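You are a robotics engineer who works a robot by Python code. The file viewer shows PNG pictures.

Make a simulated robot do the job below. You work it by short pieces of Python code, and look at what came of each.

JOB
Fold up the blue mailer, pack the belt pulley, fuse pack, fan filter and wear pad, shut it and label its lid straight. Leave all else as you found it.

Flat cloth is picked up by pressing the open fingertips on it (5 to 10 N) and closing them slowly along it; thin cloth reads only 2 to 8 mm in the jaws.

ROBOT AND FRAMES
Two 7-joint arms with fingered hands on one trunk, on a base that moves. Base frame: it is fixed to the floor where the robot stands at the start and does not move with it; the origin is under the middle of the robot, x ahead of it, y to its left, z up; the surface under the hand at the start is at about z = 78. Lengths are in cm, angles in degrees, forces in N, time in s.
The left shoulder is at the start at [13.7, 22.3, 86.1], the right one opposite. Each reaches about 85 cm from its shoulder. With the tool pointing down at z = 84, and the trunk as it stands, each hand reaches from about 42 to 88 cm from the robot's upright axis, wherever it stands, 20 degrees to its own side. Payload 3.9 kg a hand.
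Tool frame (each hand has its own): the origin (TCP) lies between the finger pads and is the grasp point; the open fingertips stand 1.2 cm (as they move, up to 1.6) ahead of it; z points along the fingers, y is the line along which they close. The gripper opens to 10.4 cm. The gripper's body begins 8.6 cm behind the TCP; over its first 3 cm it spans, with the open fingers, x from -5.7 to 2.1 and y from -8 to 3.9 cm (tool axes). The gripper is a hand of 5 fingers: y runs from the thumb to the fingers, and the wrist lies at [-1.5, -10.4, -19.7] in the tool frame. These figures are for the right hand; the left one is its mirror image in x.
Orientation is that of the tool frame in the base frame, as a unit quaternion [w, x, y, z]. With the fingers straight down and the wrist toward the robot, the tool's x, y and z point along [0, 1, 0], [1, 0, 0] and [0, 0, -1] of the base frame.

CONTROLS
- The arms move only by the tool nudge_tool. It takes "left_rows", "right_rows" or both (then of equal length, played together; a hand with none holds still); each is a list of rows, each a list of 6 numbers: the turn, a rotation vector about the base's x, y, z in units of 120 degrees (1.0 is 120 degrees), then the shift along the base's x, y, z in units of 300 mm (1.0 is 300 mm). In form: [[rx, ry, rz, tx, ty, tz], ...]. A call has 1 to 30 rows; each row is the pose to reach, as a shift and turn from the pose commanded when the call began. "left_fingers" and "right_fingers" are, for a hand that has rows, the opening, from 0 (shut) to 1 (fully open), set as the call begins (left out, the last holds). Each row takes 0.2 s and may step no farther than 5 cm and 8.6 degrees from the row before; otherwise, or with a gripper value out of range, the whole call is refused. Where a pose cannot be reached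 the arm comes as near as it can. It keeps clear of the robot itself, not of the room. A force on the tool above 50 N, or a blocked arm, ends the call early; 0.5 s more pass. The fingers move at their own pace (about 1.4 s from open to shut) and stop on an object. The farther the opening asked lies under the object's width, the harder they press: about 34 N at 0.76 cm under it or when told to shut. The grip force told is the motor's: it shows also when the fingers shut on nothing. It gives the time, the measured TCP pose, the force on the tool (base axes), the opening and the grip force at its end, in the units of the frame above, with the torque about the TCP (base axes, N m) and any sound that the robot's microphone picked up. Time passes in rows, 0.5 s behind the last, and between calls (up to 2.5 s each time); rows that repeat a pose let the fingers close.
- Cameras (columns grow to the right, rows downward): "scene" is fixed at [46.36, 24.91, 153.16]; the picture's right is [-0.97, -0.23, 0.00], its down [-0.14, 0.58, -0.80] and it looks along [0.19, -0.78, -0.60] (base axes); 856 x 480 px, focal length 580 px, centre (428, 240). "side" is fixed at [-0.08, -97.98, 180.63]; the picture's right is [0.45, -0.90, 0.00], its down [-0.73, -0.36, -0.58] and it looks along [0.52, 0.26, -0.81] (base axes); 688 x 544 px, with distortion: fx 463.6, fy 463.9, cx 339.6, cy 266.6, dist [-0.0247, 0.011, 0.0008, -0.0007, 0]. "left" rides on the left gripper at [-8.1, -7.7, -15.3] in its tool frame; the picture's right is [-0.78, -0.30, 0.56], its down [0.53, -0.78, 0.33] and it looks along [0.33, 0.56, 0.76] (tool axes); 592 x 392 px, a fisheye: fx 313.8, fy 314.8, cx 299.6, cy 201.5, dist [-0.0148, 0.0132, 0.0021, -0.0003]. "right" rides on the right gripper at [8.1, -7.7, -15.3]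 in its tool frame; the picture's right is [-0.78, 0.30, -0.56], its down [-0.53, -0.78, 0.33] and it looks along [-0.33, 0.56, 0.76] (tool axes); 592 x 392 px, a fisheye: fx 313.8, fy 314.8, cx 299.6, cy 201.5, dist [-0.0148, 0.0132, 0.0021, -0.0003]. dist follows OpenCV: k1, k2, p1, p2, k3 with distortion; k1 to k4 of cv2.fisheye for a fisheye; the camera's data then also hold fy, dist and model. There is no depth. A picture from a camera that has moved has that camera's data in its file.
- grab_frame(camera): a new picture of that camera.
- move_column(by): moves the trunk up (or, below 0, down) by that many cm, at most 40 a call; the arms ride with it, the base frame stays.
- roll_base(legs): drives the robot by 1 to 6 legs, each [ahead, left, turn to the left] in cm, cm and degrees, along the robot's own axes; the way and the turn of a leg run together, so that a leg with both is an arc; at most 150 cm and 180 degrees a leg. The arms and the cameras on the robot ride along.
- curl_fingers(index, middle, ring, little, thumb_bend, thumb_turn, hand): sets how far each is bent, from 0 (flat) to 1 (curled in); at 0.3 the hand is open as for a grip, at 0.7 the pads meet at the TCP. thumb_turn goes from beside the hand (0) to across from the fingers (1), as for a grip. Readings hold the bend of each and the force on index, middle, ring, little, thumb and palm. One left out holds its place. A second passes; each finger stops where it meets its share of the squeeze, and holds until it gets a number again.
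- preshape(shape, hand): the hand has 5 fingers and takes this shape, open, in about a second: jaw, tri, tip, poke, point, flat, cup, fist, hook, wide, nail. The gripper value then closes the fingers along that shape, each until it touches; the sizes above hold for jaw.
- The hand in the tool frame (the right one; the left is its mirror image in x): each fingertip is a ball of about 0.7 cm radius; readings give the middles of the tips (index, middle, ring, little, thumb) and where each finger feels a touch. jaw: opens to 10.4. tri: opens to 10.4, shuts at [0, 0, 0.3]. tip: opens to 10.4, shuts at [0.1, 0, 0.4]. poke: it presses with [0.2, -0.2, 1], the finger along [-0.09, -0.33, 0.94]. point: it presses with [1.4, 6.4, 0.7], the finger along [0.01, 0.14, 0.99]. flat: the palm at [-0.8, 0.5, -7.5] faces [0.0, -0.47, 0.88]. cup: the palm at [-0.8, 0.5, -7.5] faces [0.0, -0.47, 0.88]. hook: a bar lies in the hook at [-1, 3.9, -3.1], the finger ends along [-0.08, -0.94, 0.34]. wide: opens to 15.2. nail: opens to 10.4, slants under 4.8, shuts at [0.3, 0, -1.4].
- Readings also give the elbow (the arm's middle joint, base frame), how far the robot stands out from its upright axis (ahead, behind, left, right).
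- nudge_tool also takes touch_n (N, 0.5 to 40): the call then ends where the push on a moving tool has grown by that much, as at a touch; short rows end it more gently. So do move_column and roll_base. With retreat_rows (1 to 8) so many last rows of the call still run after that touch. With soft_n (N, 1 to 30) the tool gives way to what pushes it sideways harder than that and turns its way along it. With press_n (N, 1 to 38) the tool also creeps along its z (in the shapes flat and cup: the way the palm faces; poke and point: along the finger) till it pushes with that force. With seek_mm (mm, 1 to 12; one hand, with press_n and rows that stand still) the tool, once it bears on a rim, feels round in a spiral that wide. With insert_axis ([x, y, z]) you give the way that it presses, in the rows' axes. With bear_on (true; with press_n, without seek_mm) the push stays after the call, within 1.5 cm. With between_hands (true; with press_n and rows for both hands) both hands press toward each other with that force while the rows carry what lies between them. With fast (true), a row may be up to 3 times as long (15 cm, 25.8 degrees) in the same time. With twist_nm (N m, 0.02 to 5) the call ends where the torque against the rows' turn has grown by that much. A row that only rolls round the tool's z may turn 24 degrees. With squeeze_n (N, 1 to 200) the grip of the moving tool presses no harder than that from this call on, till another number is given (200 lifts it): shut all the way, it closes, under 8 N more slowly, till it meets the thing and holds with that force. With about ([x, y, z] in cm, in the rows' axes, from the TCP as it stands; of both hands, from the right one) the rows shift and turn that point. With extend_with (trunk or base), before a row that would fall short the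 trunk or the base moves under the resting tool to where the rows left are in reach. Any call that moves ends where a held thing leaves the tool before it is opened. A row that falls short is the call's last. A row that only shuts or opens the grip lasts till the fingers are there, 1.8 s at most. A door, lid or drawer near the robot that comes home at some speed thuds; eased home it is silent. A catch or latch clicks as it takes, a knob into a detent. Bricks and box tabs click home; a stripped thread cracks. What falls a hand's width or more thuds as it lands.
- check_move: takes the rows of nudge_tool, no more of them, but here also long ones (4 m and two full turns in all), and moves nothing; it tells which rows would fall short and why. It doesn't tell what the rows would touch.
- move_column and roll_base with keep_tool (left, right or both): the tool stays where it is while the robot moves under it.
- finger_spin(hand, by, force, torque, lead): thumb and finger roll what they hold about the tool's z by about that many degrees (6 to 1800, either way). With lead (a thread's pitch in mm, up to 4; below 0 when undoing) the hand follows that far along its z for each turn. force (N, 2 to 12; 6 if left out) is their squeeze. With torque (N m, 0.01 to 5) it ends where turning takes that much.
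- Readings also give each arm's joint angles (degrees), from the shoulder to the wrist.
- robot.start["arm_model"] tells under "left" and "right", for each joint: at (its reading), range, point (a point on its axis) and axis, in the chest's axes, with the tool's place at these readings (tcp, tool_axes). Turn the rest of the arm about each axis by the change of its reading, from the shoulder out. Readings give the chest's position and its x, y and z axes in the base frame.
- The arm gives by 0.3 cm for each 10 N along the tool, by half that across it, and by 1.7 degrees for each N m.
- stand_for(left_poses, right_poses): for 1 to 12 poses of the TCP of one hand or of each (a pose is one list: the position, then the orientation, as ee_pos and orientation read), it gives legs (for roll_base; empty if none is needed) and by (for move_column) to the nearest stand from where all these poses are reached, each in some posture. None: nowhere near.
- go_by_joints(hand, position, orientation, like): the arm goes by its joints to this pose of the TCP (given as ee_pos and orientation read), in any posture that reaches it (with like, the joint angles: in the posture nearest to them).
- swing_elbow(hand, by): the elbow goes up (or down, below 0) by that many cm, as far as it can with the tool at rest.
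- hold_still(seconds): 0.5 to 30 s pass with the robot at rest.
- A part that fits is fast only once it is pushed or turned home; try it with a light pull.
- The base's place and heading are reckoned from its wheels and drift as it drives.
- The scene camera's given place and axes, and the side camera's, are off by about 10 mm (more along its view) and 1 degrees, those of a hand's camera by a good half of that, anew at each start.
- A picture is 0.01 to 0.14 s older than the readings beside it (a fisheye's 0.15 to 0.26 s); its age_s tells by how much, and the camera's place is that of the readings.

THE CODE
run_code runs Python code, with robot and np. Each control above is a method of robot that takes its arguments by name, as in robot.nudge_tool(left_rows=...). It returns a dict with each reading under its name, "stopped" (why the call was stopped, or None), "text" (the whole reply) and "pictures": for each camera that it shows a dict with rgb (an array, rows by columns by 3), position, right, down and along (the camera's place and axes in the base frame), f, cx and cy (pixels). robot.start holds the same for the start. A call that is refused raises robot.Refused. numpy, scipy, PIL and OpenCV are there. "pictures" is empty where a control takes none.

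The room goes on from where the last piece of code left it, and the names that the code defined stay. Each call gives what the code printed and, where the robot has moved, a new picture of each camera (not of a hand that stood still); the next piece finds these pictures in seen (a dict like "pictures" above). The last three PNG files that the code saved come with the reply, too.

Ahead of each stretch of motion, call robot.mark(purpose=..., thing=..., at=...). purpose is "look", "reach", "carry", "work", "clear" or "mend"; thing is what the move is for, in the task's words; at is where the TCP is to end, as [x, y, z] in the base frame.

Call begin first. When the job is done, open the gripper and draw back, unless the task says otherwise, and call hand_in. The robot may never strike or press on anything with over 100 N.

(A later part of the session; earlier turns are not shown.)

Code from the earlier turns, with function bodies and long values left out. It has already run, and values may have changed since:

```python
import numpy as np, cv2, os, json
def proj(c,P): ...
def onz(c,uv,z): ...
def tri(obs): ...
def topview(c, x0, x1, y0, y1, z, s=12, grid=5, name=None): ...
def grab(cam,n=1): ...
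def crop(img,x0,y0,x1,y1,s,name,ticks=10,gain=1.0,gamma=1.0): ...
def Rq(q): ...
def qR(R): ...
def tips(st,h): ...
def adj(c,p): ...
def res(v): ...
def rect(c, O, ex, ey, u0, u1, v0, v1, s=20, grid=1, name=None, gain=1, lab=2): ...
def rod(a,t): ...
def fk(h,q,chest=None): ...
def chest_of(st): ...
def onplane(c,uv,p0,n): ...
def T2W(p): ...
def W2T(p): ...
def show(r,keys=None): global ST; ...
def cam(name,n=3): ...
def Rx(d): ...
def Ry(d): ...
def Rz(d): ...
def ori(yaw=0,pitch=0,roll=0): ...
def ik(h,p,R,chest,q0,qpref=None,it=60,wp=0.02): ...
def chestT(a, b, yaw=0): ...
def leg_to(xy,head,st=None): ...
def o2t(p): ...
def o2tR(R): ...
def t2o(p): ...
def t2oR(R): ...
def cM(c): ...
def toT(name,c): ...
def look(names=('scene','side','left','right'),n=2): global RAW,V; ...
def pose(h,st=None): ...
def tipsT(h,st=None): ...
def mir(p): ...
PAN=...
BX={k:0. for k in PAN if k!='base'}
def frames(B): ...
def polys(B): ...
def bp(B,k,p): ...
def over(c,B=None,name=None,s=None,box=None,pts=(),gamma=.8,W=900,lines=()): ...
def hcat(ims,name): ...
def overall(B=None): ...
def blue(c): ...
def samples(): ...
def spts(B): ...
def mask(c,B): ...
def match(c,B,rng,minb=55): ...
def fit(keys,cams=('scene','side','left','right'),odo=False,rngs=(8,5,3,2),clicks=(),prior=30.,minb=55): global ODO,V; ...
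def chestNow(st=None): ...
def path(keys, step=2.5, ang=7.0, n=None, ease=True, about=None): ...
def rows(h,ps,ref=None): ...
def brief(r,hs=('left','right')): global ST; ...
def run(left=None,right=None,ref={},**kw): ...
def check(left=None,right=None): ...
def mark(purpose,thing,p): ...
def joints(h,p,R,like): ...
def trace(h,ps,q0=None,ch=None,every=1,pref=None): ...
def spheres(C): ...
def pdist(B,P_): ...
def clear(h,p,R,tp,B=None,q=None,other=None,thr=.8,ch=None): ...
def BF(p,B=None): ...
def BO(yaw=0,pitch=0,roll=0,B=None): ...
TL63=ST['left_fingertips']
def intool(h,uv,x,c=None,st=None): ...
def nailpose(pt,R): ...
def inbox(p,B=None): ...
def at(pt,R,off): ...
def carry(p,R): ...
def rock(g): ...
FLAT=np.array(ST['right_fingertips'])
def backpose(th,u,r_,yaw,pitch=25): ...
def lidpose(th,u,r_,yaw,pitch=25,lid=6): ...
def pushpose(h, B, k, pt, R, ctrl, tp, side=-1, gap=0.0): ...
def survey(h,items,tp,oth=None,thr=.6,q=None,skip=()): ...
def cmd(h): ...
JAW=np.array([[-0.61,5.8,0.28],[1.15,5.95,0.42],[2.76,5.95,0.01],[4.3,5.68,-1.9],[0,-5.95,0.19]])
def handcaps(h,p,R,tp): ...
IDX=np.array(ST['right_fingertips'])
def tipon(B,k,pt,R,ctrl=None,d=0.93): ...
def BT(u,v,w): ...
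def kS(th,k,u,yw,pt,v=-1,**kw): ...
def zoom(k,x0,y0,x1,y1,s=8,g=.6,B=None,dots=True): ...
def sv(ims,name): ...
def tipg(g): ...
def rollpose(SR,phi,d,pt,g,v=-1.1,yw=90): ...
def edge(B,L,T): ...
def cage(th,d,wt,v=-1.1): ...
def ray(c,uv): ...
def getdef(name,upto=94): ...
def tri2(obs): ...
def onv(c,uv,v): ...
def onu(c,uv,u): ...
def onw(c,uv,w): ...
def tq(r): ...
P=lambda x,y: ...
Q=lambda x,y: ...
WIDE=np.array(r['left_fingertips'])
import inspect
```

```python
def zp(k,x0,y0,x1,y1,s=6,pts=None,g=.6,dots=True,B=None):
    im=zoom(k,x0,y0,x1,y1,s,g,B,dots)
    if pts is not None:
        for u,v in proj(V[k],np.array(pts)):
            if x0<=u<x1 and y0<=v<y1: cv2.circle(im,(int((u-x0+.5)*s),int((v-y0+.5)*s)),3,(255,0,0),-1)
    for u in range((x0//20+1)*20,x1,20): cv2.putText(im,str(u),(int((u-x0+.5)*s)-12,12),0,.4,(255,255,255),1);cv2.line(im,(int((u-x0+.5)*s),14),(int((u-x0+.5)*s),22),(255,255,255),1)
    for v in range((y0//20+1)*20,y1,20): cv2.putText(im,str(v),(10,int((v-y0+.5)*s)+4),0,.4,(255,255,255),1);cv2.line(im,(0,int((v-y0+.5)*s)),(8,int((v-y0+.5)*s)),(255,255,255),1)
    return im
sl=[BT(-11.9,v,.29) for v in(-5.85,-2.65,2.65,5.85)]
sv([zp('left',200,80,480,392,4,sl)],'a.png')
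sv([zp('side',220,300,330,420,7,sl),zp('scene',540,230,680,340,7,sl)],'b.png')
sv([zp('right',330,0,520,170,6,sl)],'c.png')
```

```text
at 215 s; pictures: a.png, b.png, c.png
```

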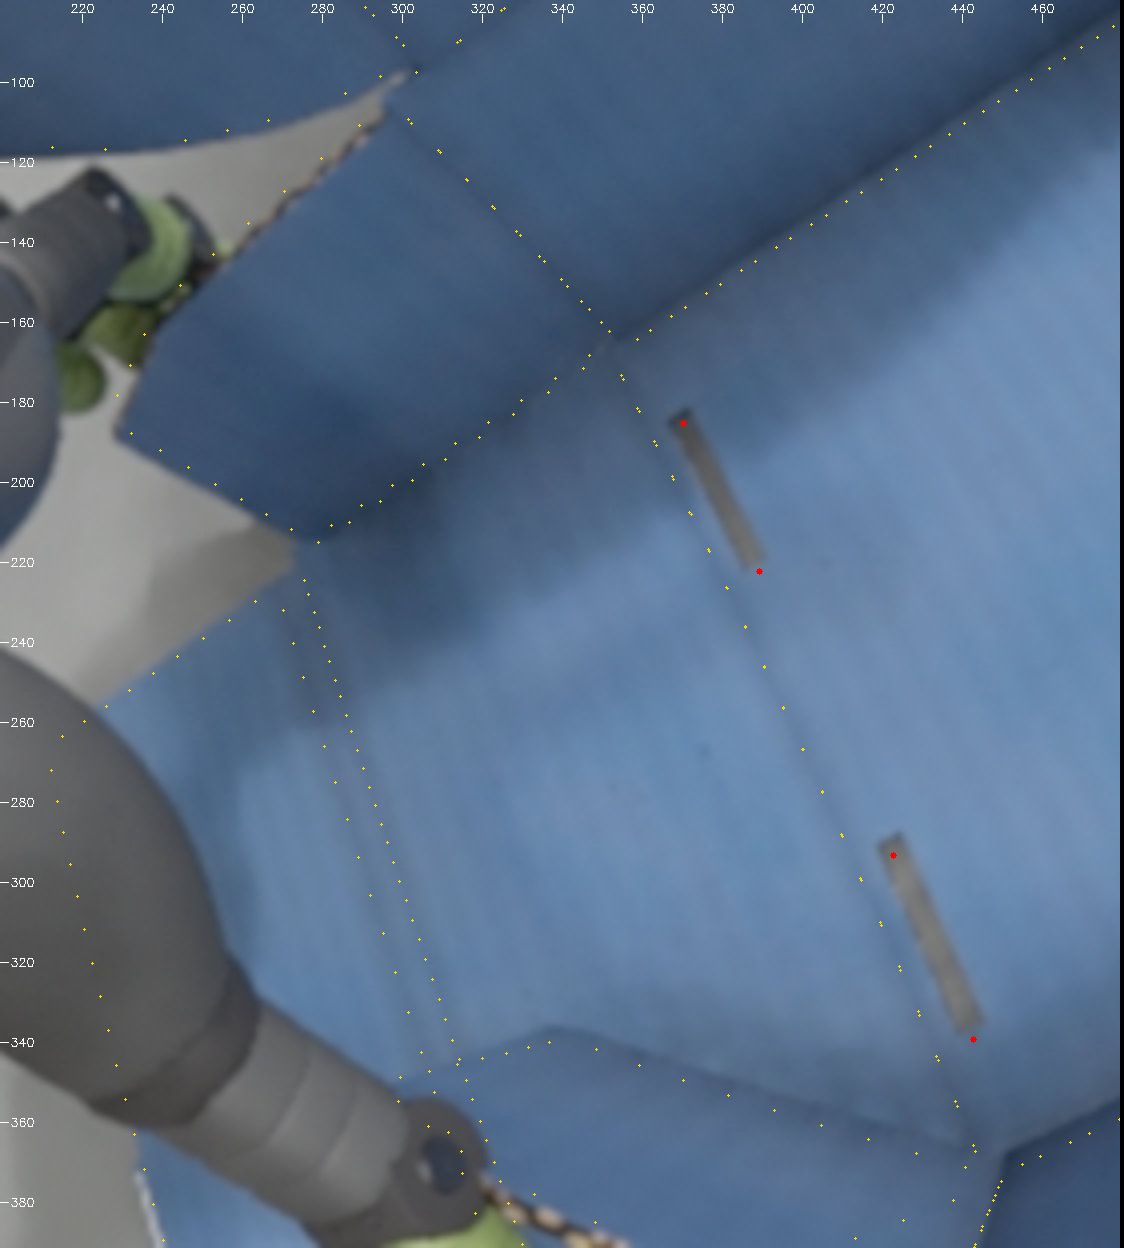

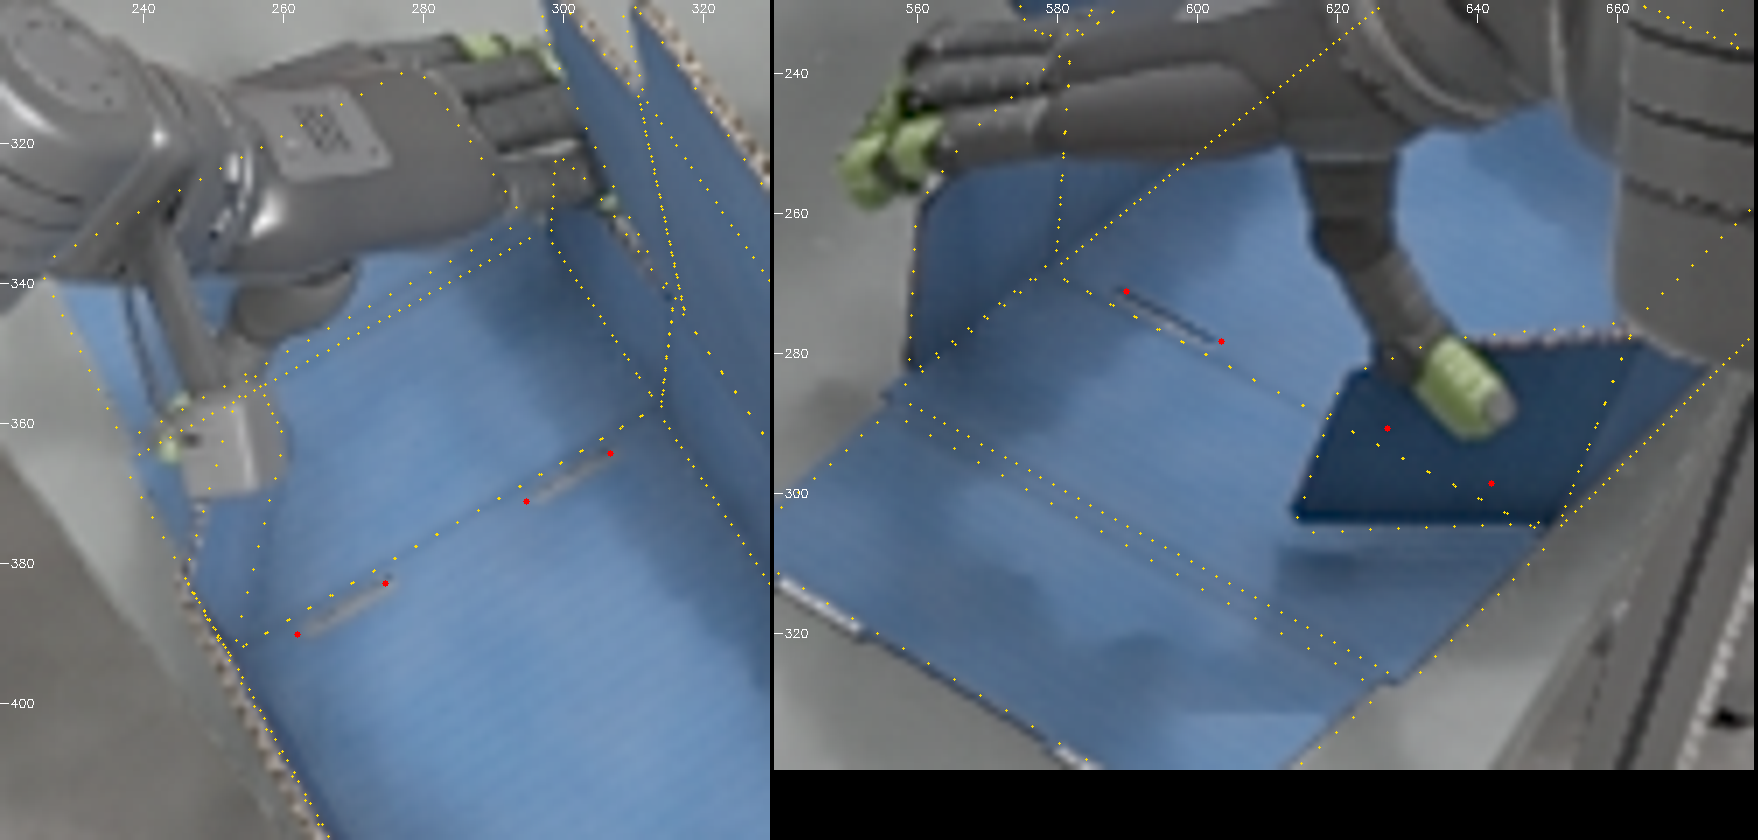

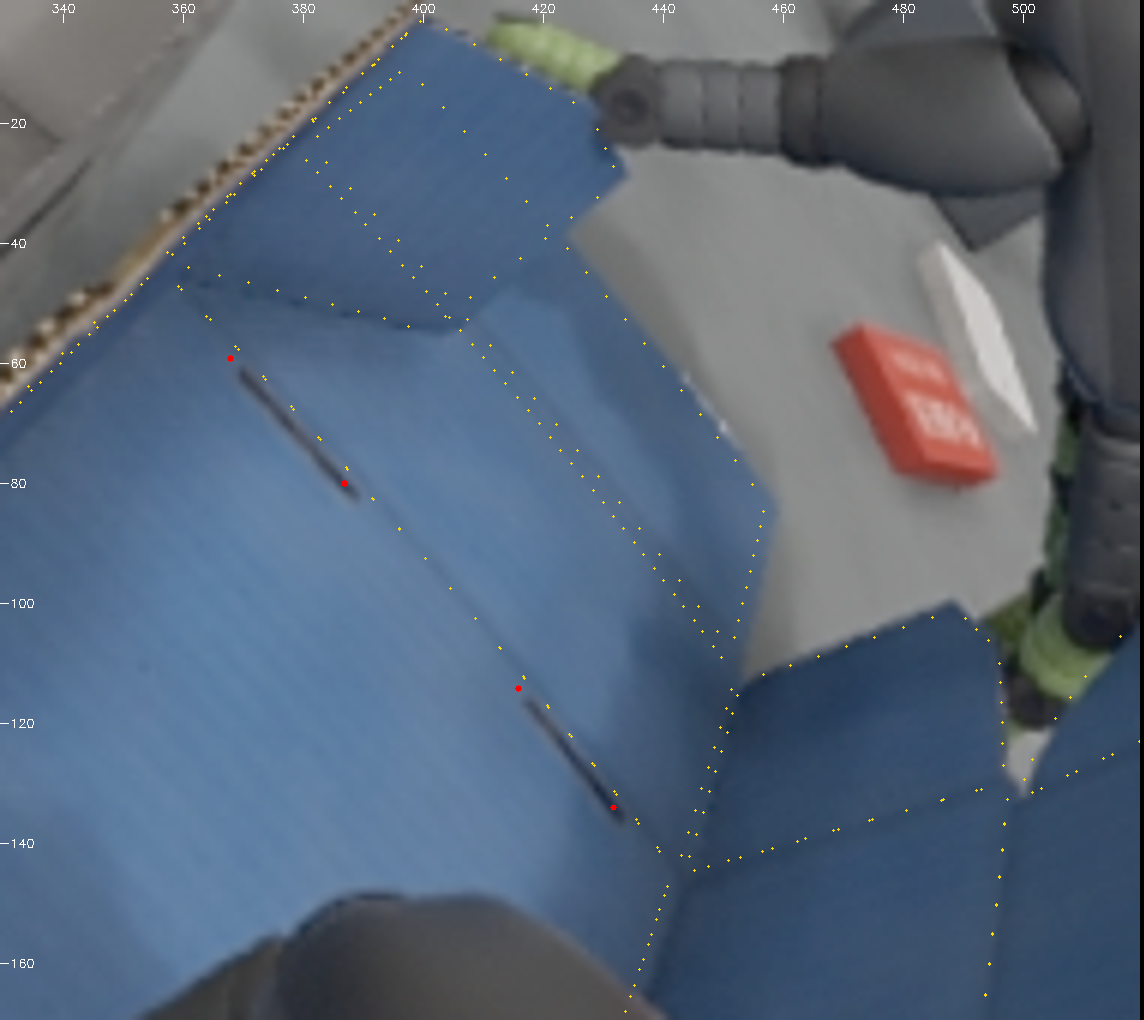

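```python
BX.update(b=8.37,F=85.5,B=85.3,LID=7.8,SR=90,TR=62,IR=116)
print(inbox(tipsT('left')),inbox(pose('left')[0]),inbox(cmd('left')[0]))
W75=np.array([[-0.61,6.35,0.0],[1.15,6.5,.12],[2.78,6.5,-.3],[4.35,6.15,-2.2],[0,-6.5,-.1]])
R1=BO(0,-3);k1=at(BT(-15.4,7.3,6.0),R1,W75[0]);print(inbox(k1[0]),inbox(k1[0]+W75@R1.T))
survey('left',[('now',pose('left'),BX)],WIDE,thr=1.)
survey('left',[('k1',k1,dict(BX,EBL=36,EFL=55))],W75,thr=1.)
R2=BO(0,-3);k2=at(BT(-10.4,3.6,5.8),R2,TL63[0]);print(inbox(k2[0]+np.array(TL63)@R2.T))
survey('left',[('k2',k2,dict(BX,EBL=122,EFL=122))],TL63,oth=handcaps('right',*pose('right'),ST['right_fingertips']),thr=1.5)
print(BO(0,0),pose('left')[1])
```

```text
[[-16.76   9.72   6.28]
 [-18.49   9.83   6.16]
 [-20.15   9.77   6.57]
 [-22.07   9.31   8.6 ]
 [-16.99  -6.7    6.91]] [-17.28   1.48   5.13] [-17.34   1.32   4.97]
[-16.01   0.96   6.33] [[-15.4    7.3    6.  ]
 [-17.16   7.44   5.87]
 [-18.79   7.47   6.29]
 [-20.36   7.22   8.21]
 [-16.01  -5.53   6.77]]
now [  93.   50. -112.  119.   41.  -61.   81.] 0.0 elb [-46.  -8.  35.] wr [-20.   3.  25.] {'th/EFL': 0.6, 'f0/EBL': -0.1, 'f2/EBL': 0.7, 'f1/EBL': 0.1, 'f0/DL': 0.1}
k1 [  95.   48. -111.  121.   45.  -62.   81.] 0.0 elb [-46.  -7.  36.] wr [-18.   2.  27.] {'th/EFL': 0.3, 'f0/EBL': -0.2, 'f1/EBL': 0.8}
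[[-10.4    3.6    5.8 ]
 [-12.16   3.52   5.88]
 [-13.76   3.67   6.22]
 [-15.31   3.75   7.51]
 [-11.08  -4.51   6.34]]
k2 [  94.   41. -111.  123.   43.  -69.   89.] 0.0 elb [-42.  -4.  36.] wr [-14.   0.  27.] {'th/EFL': 0.3, 'f0/EBL': 0.1}
[[-0.99  0.14  0.  ]
 [ 0.14  0.99  0.  ]
 [ 0.    0.   -1.  ]] [[-0.99  0.12 -0.  ]
 [ 0.12  0.99 -0.03]
 [-0.   -0.03 -1.  ]]
at 215 s; pictures: scene, side
```

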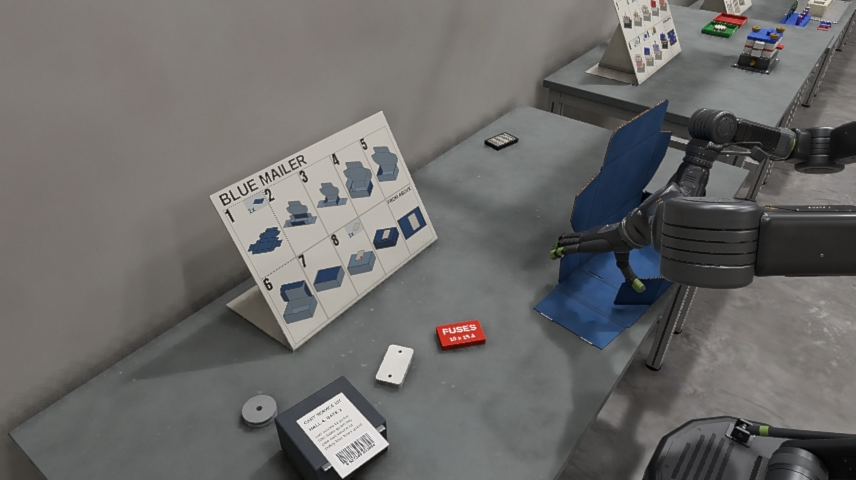

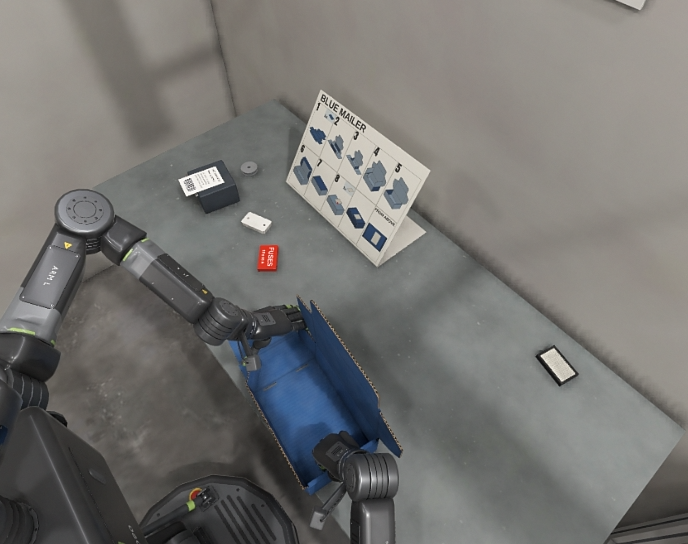

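```python
mark('work','left ears of the blue mailer',k1[0])
c=cmd('left')
km=(c[0]*.5+k1[0]*.5+[0,0,.35],R1)
r=run(left=[km,k1,k1],ref={'left':c},left_fingers=.757,squeeze_n=10)
print(r['text'])
look(n=2);BX.update(EBL=36,EFL=55);overall()
print(inbox(tipsT('left')),inbox(tipsT('right')))
```

```text
t 216.0 stopped: None | ["left joints allow a turn about the tool's z of: [40.0, -110.0]"]
left p [-15.64  11.49   6.16] y [ 0.13  0.99 -0.05] z [-0.01 -0.05 -1.  ] F [-1.81  0.42 -0.8 ] open 13.0 ff [1.0, 1.1, 0.0, 0.1, 0.8, 0.0] q [ 102.   46. -121.  121.   44.  -58.   87.] elb [-44.  -6.  39.]
time_s: 216.0
left_ee_pos: [32.97, -65.67, 84.34]
left_orientation: [-0.021, 0.869, 0.495, -0.01]
left_wrist_force: [1.1, 1.5, -0.8]
left_moment: [-0.01, -0.04, 0.04]
left_opening: 13.0
left_finger_force: 9.8
left_shape: wide
left_bend: [0.2, 0.25, 0.25, 0.21, 0.0, 1.0]
left_finger forces: [1.0, 1.1, 0.0, 0.1, 0.8, 0.0]
left_fingertips: [[-0.48, 7.54, -0.86], [1.18, 6.95, -0.13], [2.7, 6.76, -0.37], [4.23, 6.54, -2.4], [0.09, -7.24, -0.48]]
left_touch: [[-0.84, 6.87, -1.6], [0.99, 6.24, -0.11], -, -, [-0.39, -6.39, -1.22]]
left_joint angles: [102.5, 45.6, -121.4, 121.3, 43.8, -58.2, 87.4]
left_elbow: [28.2, -32.19, 117.63]
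right_ee_pos: [15.98, -88.42, 81.31]
right_orientation: [-0.014, 0.19, 0.979, -0.072]
right_wrist_force: [-1.9, -1.7, 5.0]
right_moment: [0.06, -0.02, -0.05]
right_opening: 1.15
right_finger_force: 14.4
right_shape: fingers
right_bend: [0.61, 0.7, 0.69, 0.65, 0.7, 1.0]
right_finger forces: [5.9, 7.3, 0.0, 0.0, 14.8, 0.1]
right_fingertips: [[0.83, 1.52, 0.63], [-1.09, 1.08, -0.02], [-2.79, 1.05, -0.06], [-4.18, 1.58, -1.18], [-0.17, -1.05, 0.43]]
right_touch: [[0.91, 1.02, 0.71], [-0.88, 0.69, 0.41], -, -, [-0.21, -0.52, 0.4]]
right_joint angles: [40.8, 36.6, -44.6, 110.1, 72.0, -86.1, -38.9]
right_elbow: [-12.41, -107.68, 93.83]
left joints allow a turn about the tool's z of: [40.0, -110.0]
trunk travel left (down, up): [-26.4, 12.8]
robot x, y, heading: [-14.33, -61.89, -23.7]
stands out: [53.3, 38.7, 52.1, 48.5]
chest position: [-15.54, -61.59, 114.79]
chest axes: [[0.9133, -0.4028, -0.0608], [0.4035, 0.915, -0.0002], [0.0557, -0.0244, 0.9982]]
[[-15.51   8.55   6.67]
 [-17.17   7.92   5.97]
 [-18.69   7.73   6.23]
 [-20.21   7.59   8.27]
 [-15.98  -6.23   6.98]] [[11.05 -2.88  2.28]
 [11.08 -0.93  2.99]
 [10.84  0.75  3.04]
 [ 9.94  2.02  4.07]
 [13.37 -1.49  2.86]]
at 217 s; pictures: scene, left, side, a.png, b.png
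```

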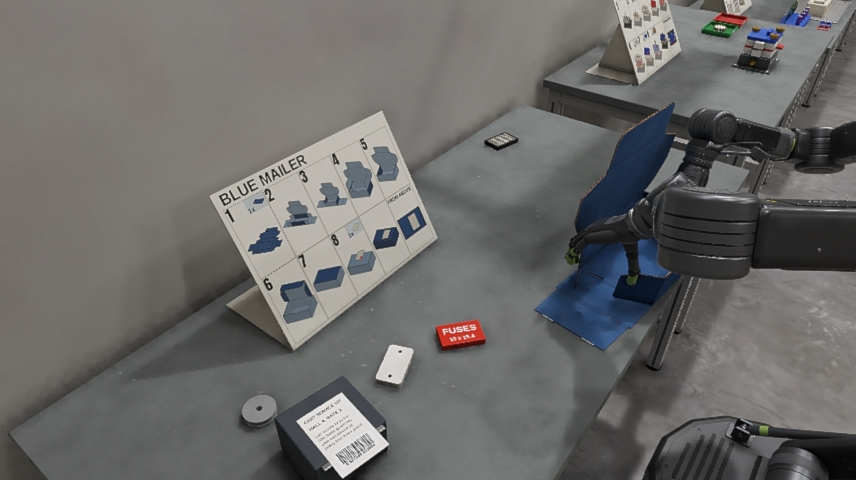

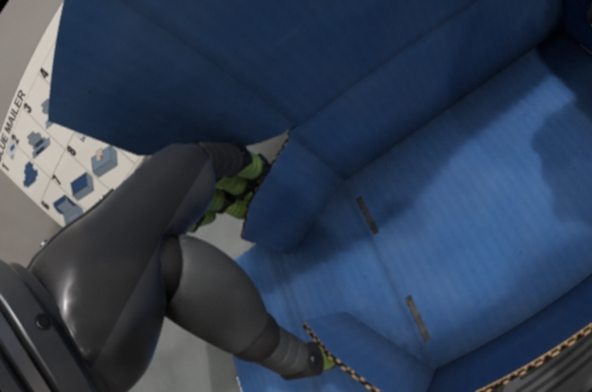

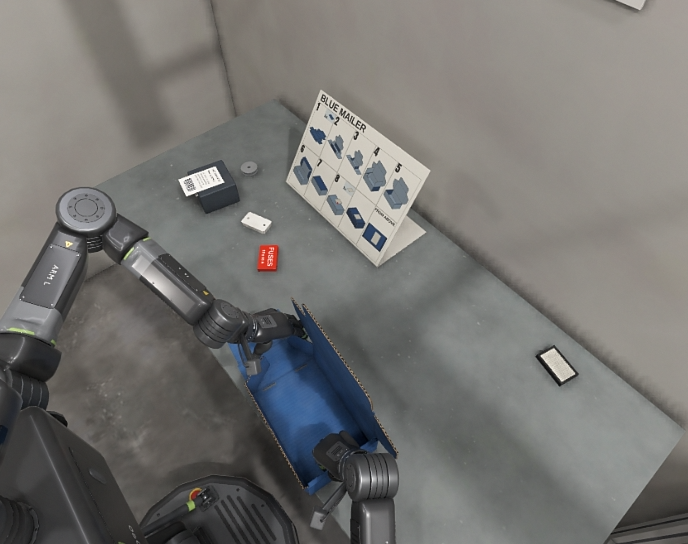

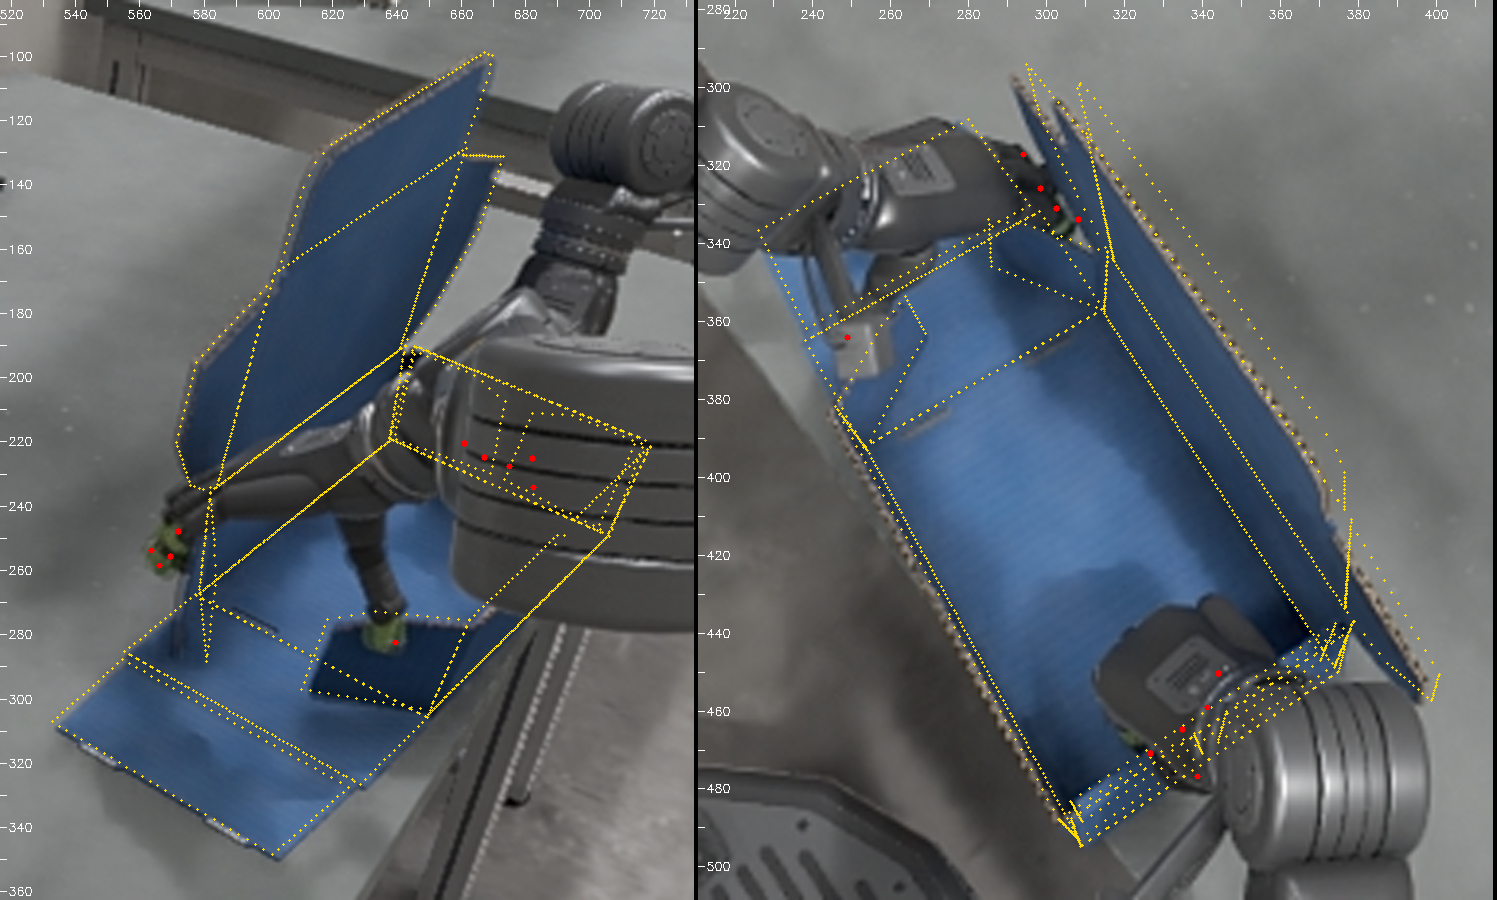

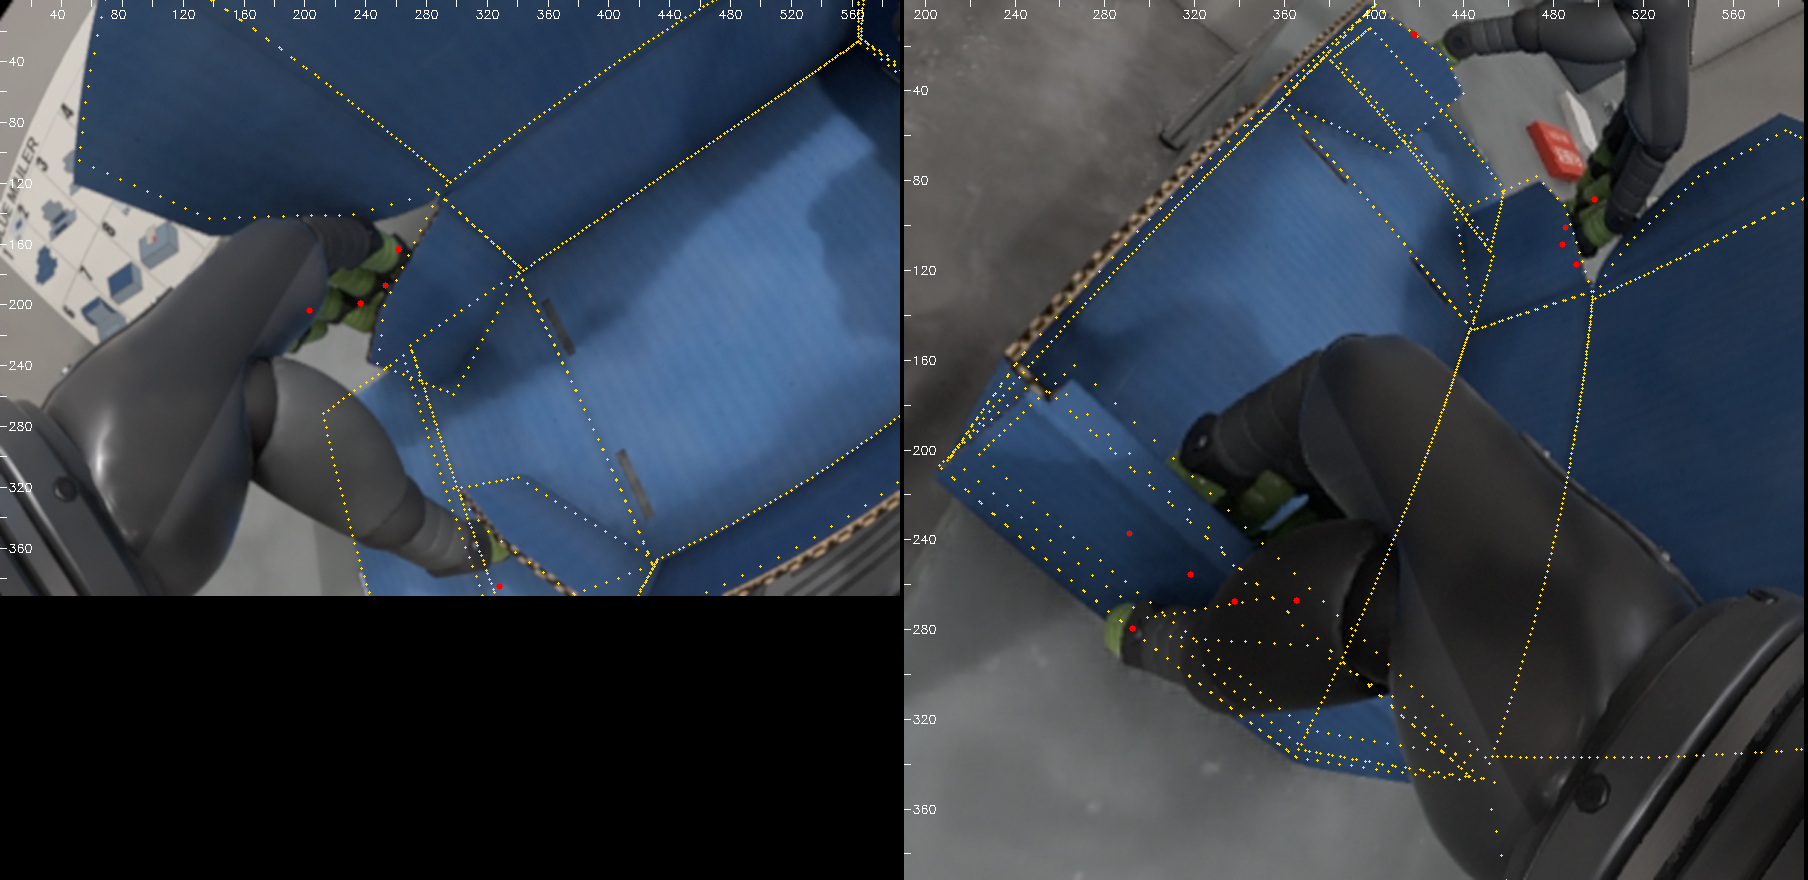

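```python
def snd(r): print([x for x in r['text'].split('\n') if not x.startswith(('left','right','time_s','chest','trunk','robot x','stands out'))])
p,R=pose('right');c=cmd('right');print(p,c[0])
mark('work','right inner wall of the blue mailer',p+[0,0,-.5])
r=robot.curl_fingers(hand='right',index=.8,middle=.8,ring=.8,little=.65,thumb_bend=.78);brief(r,['right'])
print(inbox(tipsT('right')),r['right_bend'])
look(('right',),2);sv([zoom('right',190,120,390,300,5,dots=False)],'a.png')
```

```text
[11.98  4.89  3.13] [11.98  4.89  3.13]
t 218.8 stopped: None | []
right p [12.12  4.79  3.03] y [-0.99 -0.03 -0.15] z [ 0.15  0.   -0.99] F [ 0.33 -1.27 -0.1 ] open 0.71 ff [2.3, 6.4, 11.7, 0.0, 20.7, 0.1] q [ 41.  37. -45. 110.  72. -86. -39.] elb [ 41. -14.  16.]
[[11.78 -2.6   2.59]
 [11.84 -0.76  3.35]
 [11.81  0.63  3.63]
 [ 9.97  1.97  3.96]
 [13.69 -1.62  2.9 ]] [0.7, 0.73, 0.73, 0.65, 0.67, 1.0]
at 219 s; pictures: scene, right, side, a.png
```

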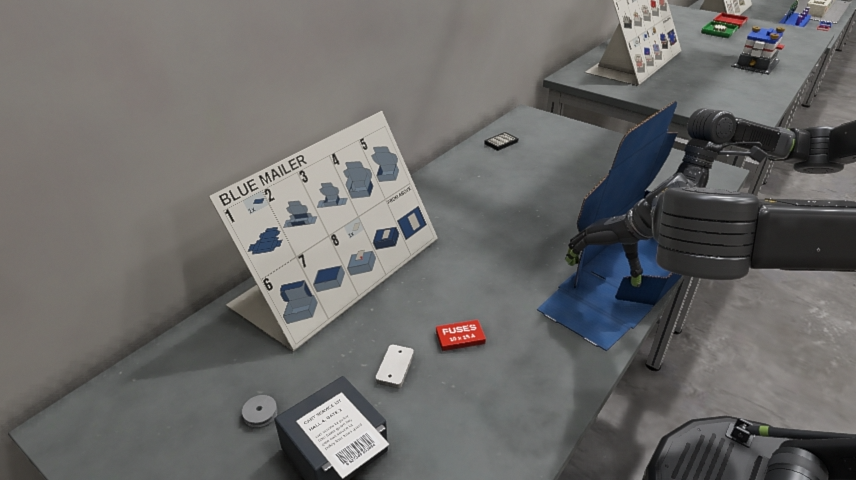

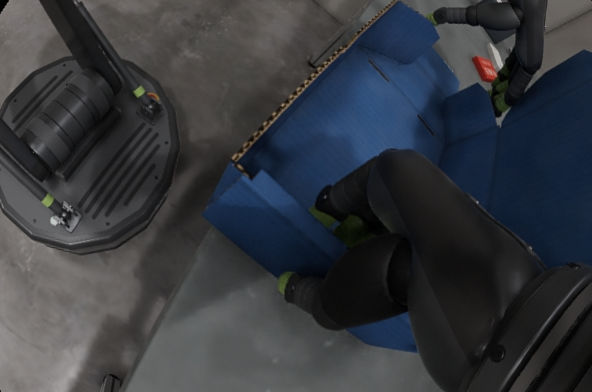

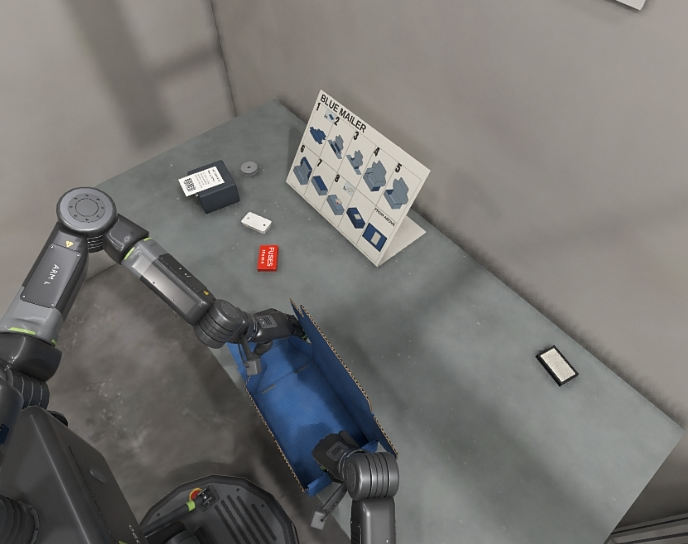

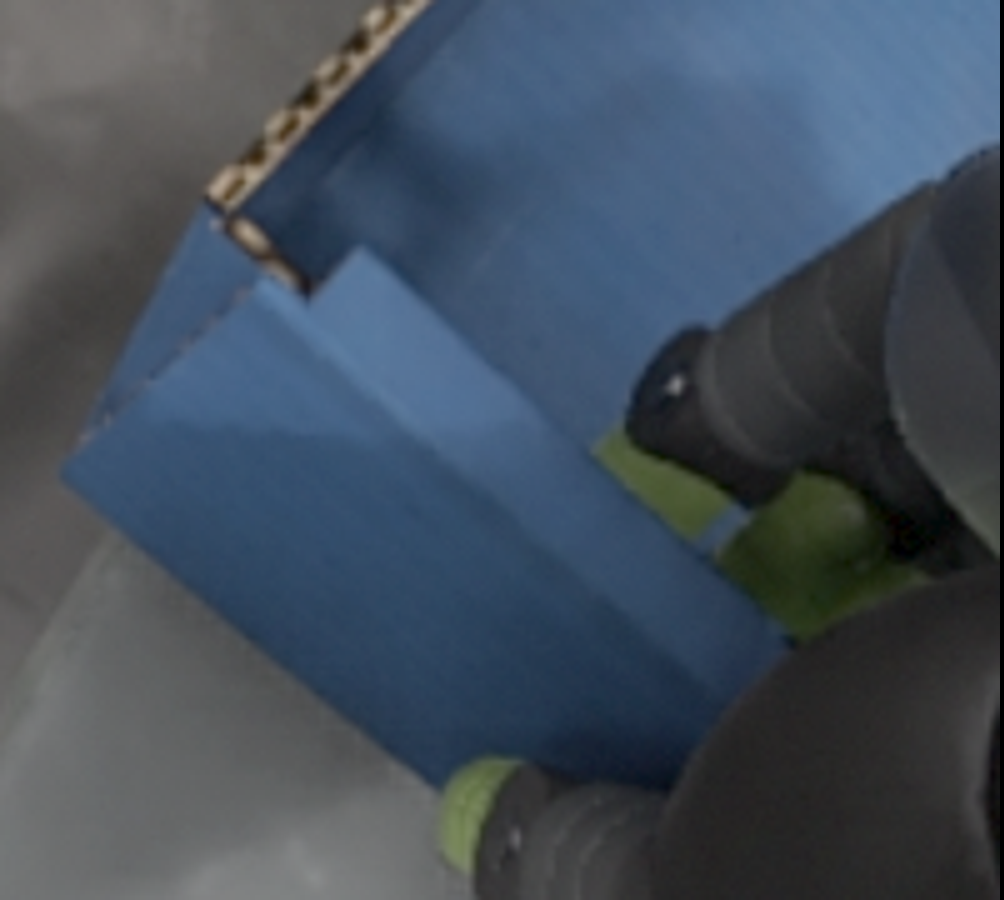

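```python
c=cmd('right');p,R=c
ctr=p+R@np.array([0,0,.2])
ax=R[:,0]
def pitchby(R,d): return R@Rx(d)
Rn=BO(98.7,-20); print(R,BO(98.7,-8.6))
k=(ctr+[0,0,-.75]-Rn@np.array([0,0,.2]),Rn)
ps=path([c,k],n=5,ease=False);trace('right',ps,every=4)
r=run(right=ps,ref={'right':c},touch_n=36);snd(r)
print(inbox(tipsT('right')),r['right_bend'],r.get('right_touch'))
look(('right',),2);sv([zoom('right',190,120,410,300,5,dots=False)],'a.png')
```

```text
[[ 0.03 -0.99  0.15]
 [-1.   -0.03  0.  ]
 [ 0.   -0.15 -0.99]] [[ 0.02 -0.99  0.15]
 [-1.   -0.02  0.  ]
 [ 0.   -0.15 -0.99]]
0 [ 43.  37. -48. 110.  72. -86. -38.] 0.0 0.0 elb [ 41. -13.  17.] wr [19.  6. 24.]
4 [ 53.  37. -62. 109.  69. -86. -29.] 0.0 0.0 elb [ 40. -10.  20.] wr [15.  6. 24.]
t 220.4 stopped: None | ["right joints allow a turn about the tool's z of: [130.0, -170.0]"]
right p [11.99  4.9   2.46] y [-0.95 -0.02 -0.32] z [ 0.32  0.01 -0.95] F [ 3.67 -0.93  6.4 ] open 0.73 ff [4.5, 9.0, 12.4, 0.0, 29.9, 0.0] q [ 45.  33. -51. 110.  65. -93. -33.] elb [ 39. -11.  16.]
[]
[[11.86 -2.46  1.98]
 [11.64 -0.71  2.78]
 [11.72  0.83  3.06]
 [ 9.76  2.07  3.08]
 [13.69 -1.51  2.64]] [0.7, 0.73, 0.74, 0.65, 0.65, 1.0] [[0.63, 0.28, 0.37], [-1.54, -0.1, 0.08], [-2.15, -0.26, -0.06], None, [-0.05, -1.76, -2.32]]
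at 220 s; pictures: scene, right, side, a.png
```

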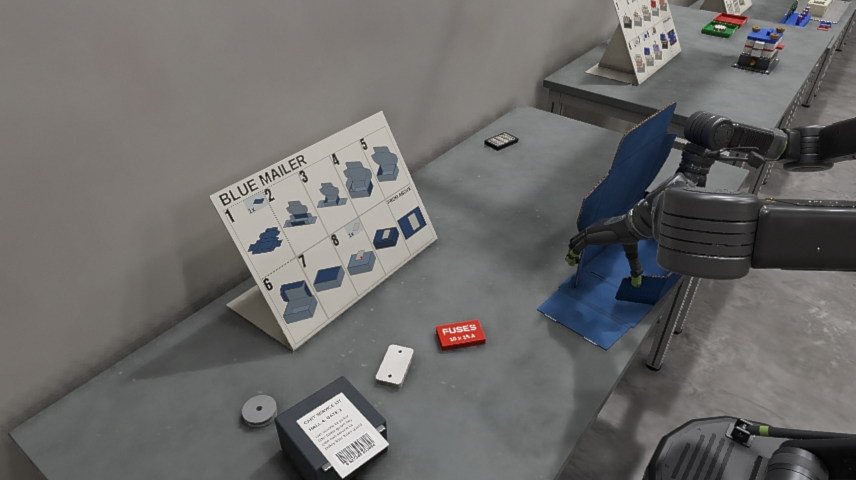

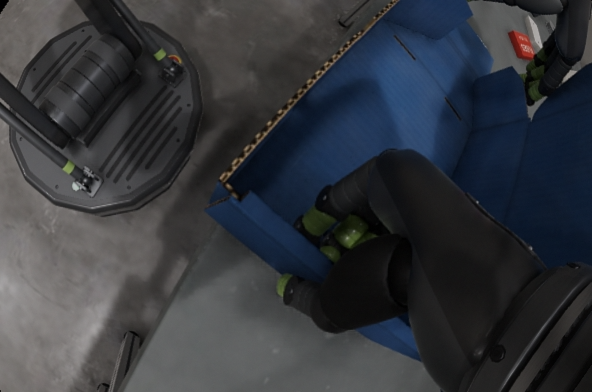

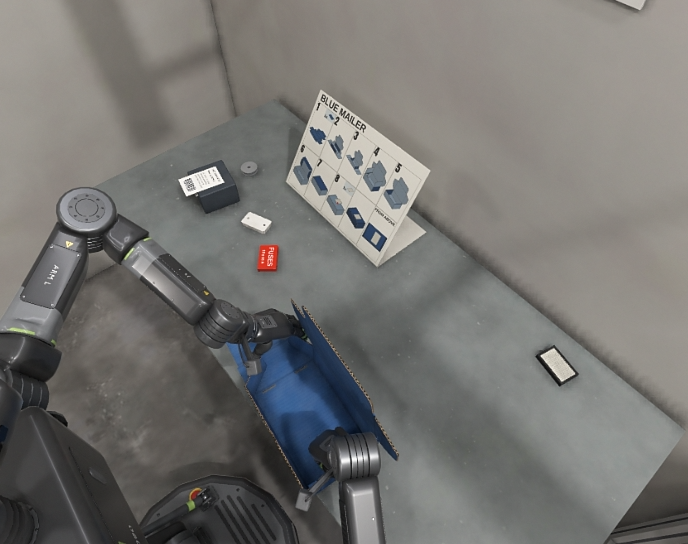

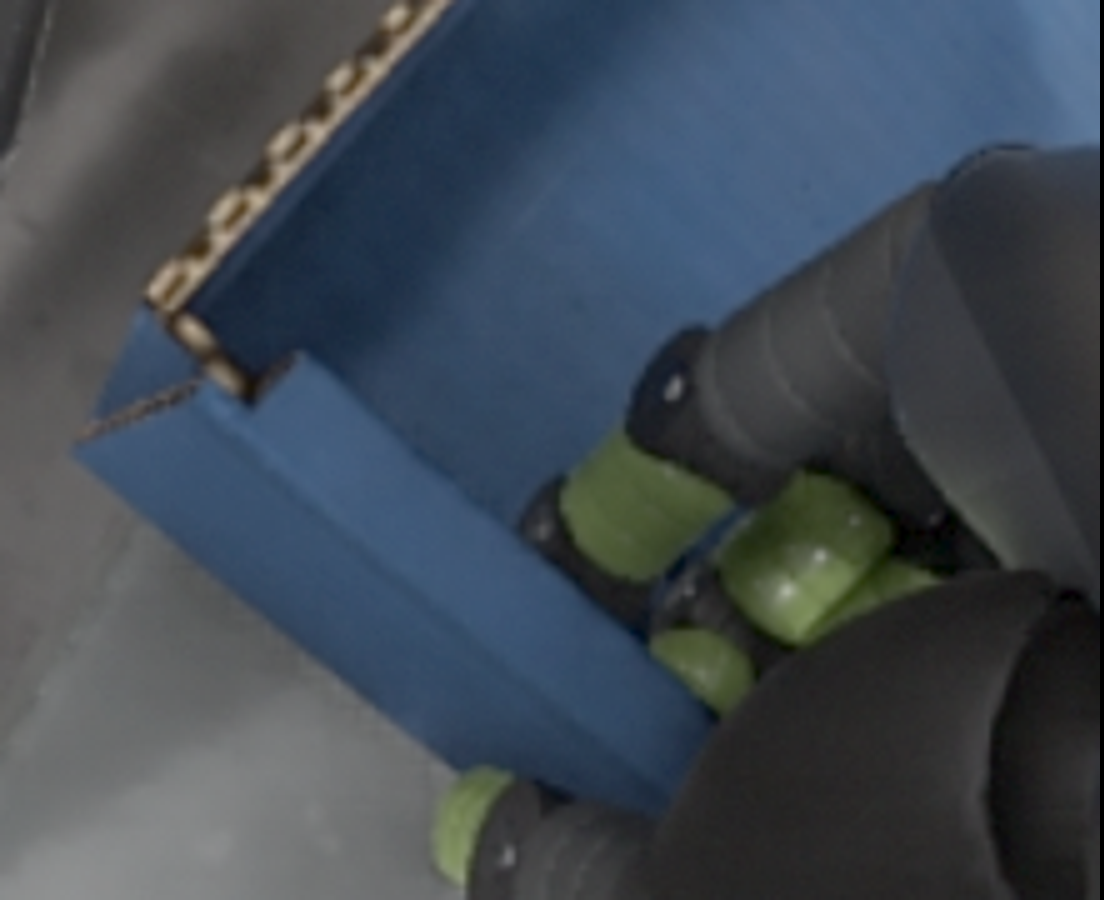

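```python
print(ST['left_opening'],ST['left_bend'],ST['left_finger forces'],inbox(tipsT('left')))
mark('work','left ears of the blue mailer',pose('left')[0])
r=robot.curl_fingers(hand='left',index=.44,middle=.44,ring=.44,little=.44,thumb_bend=.42);brief(r,['left'])
print(r['left_bend'],r['left_fingertips'],r.get('left_touch'))
look(n=2);BX.update(EBL=52,EFL=60,TR=62,IR=118);fit(['a','b','yaw','F','B','LID']);overall()
print(inbox(tipsT('left')),inbox(tipsT('right')))
```

```text
11.1 [0.27, 0.33, 0.34, 0.35, 0.13, 0.98] [0.7, 0.4, 0.1, 0.1, 0.9, 0.0] [[-15.5    7.58   6.05]
 [-17.13   6.55   5.67]
 [-18.84   6.57   5.94]
 [-20.29   6.5    7.68]
 [-15.96  -5.52   6.75]]
t 221.3 stopped: None | []
left p [-15.64  11.61   6.24] y [ 0.13  0.99 -0.04] z [-0.01 -0.04 -1.  ] F [-1.24  1.86 -0.1 ] open 10.55 ff [0.0, 1.3, 0.0, 0.0, 0.8, 0.0] q [ 102.   46. -121.  121.   44.  -58.   87.] elb [-44.  -6.  39.]
[0.32, 0.42, 0.42, 0.45, 0.38, 0.98] [[-0.73, 5.93, 0.13], [1.04, 4.36, 0.45], [2.83, 4.39, 0.06], [4.21, 4.15, -1.23], [-0.25, -6.05, -0.03]] [None, [0.77, 3.91, 0.5], None, None, [-0.82, -5.64, -1.01]]
{'a': (0.27, 0.0), 'b': (7.92, 0.0), 'yaw': (-6.94, 0.1), 'F': (85.93, 0.2), 'B': (86.84, 0.4), 'LID': (9.2, 0.5)} ODO [-0.5  0.   0. ] {'scene': 148, 'side': 206, 'left': 21, 'right': 110} med 0.37
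[[-15.47   7.66   5.86]
 [-17.26   6.09   5.61]
 [-19.05   6.15   6.01]
 [-20.42   5.97   7.31]
 [-16.04  -4.3    6.52]] [[11.42 -2.16  1.99]
 [11.32 -0.46  2.77]
 [11.42  1.08  3.05]
 [ 9.48  2.35  3.06]
 [13.36 -1.29  2.64]]
at 221 s; pictures: scene, left, side, a.png, b.png
```

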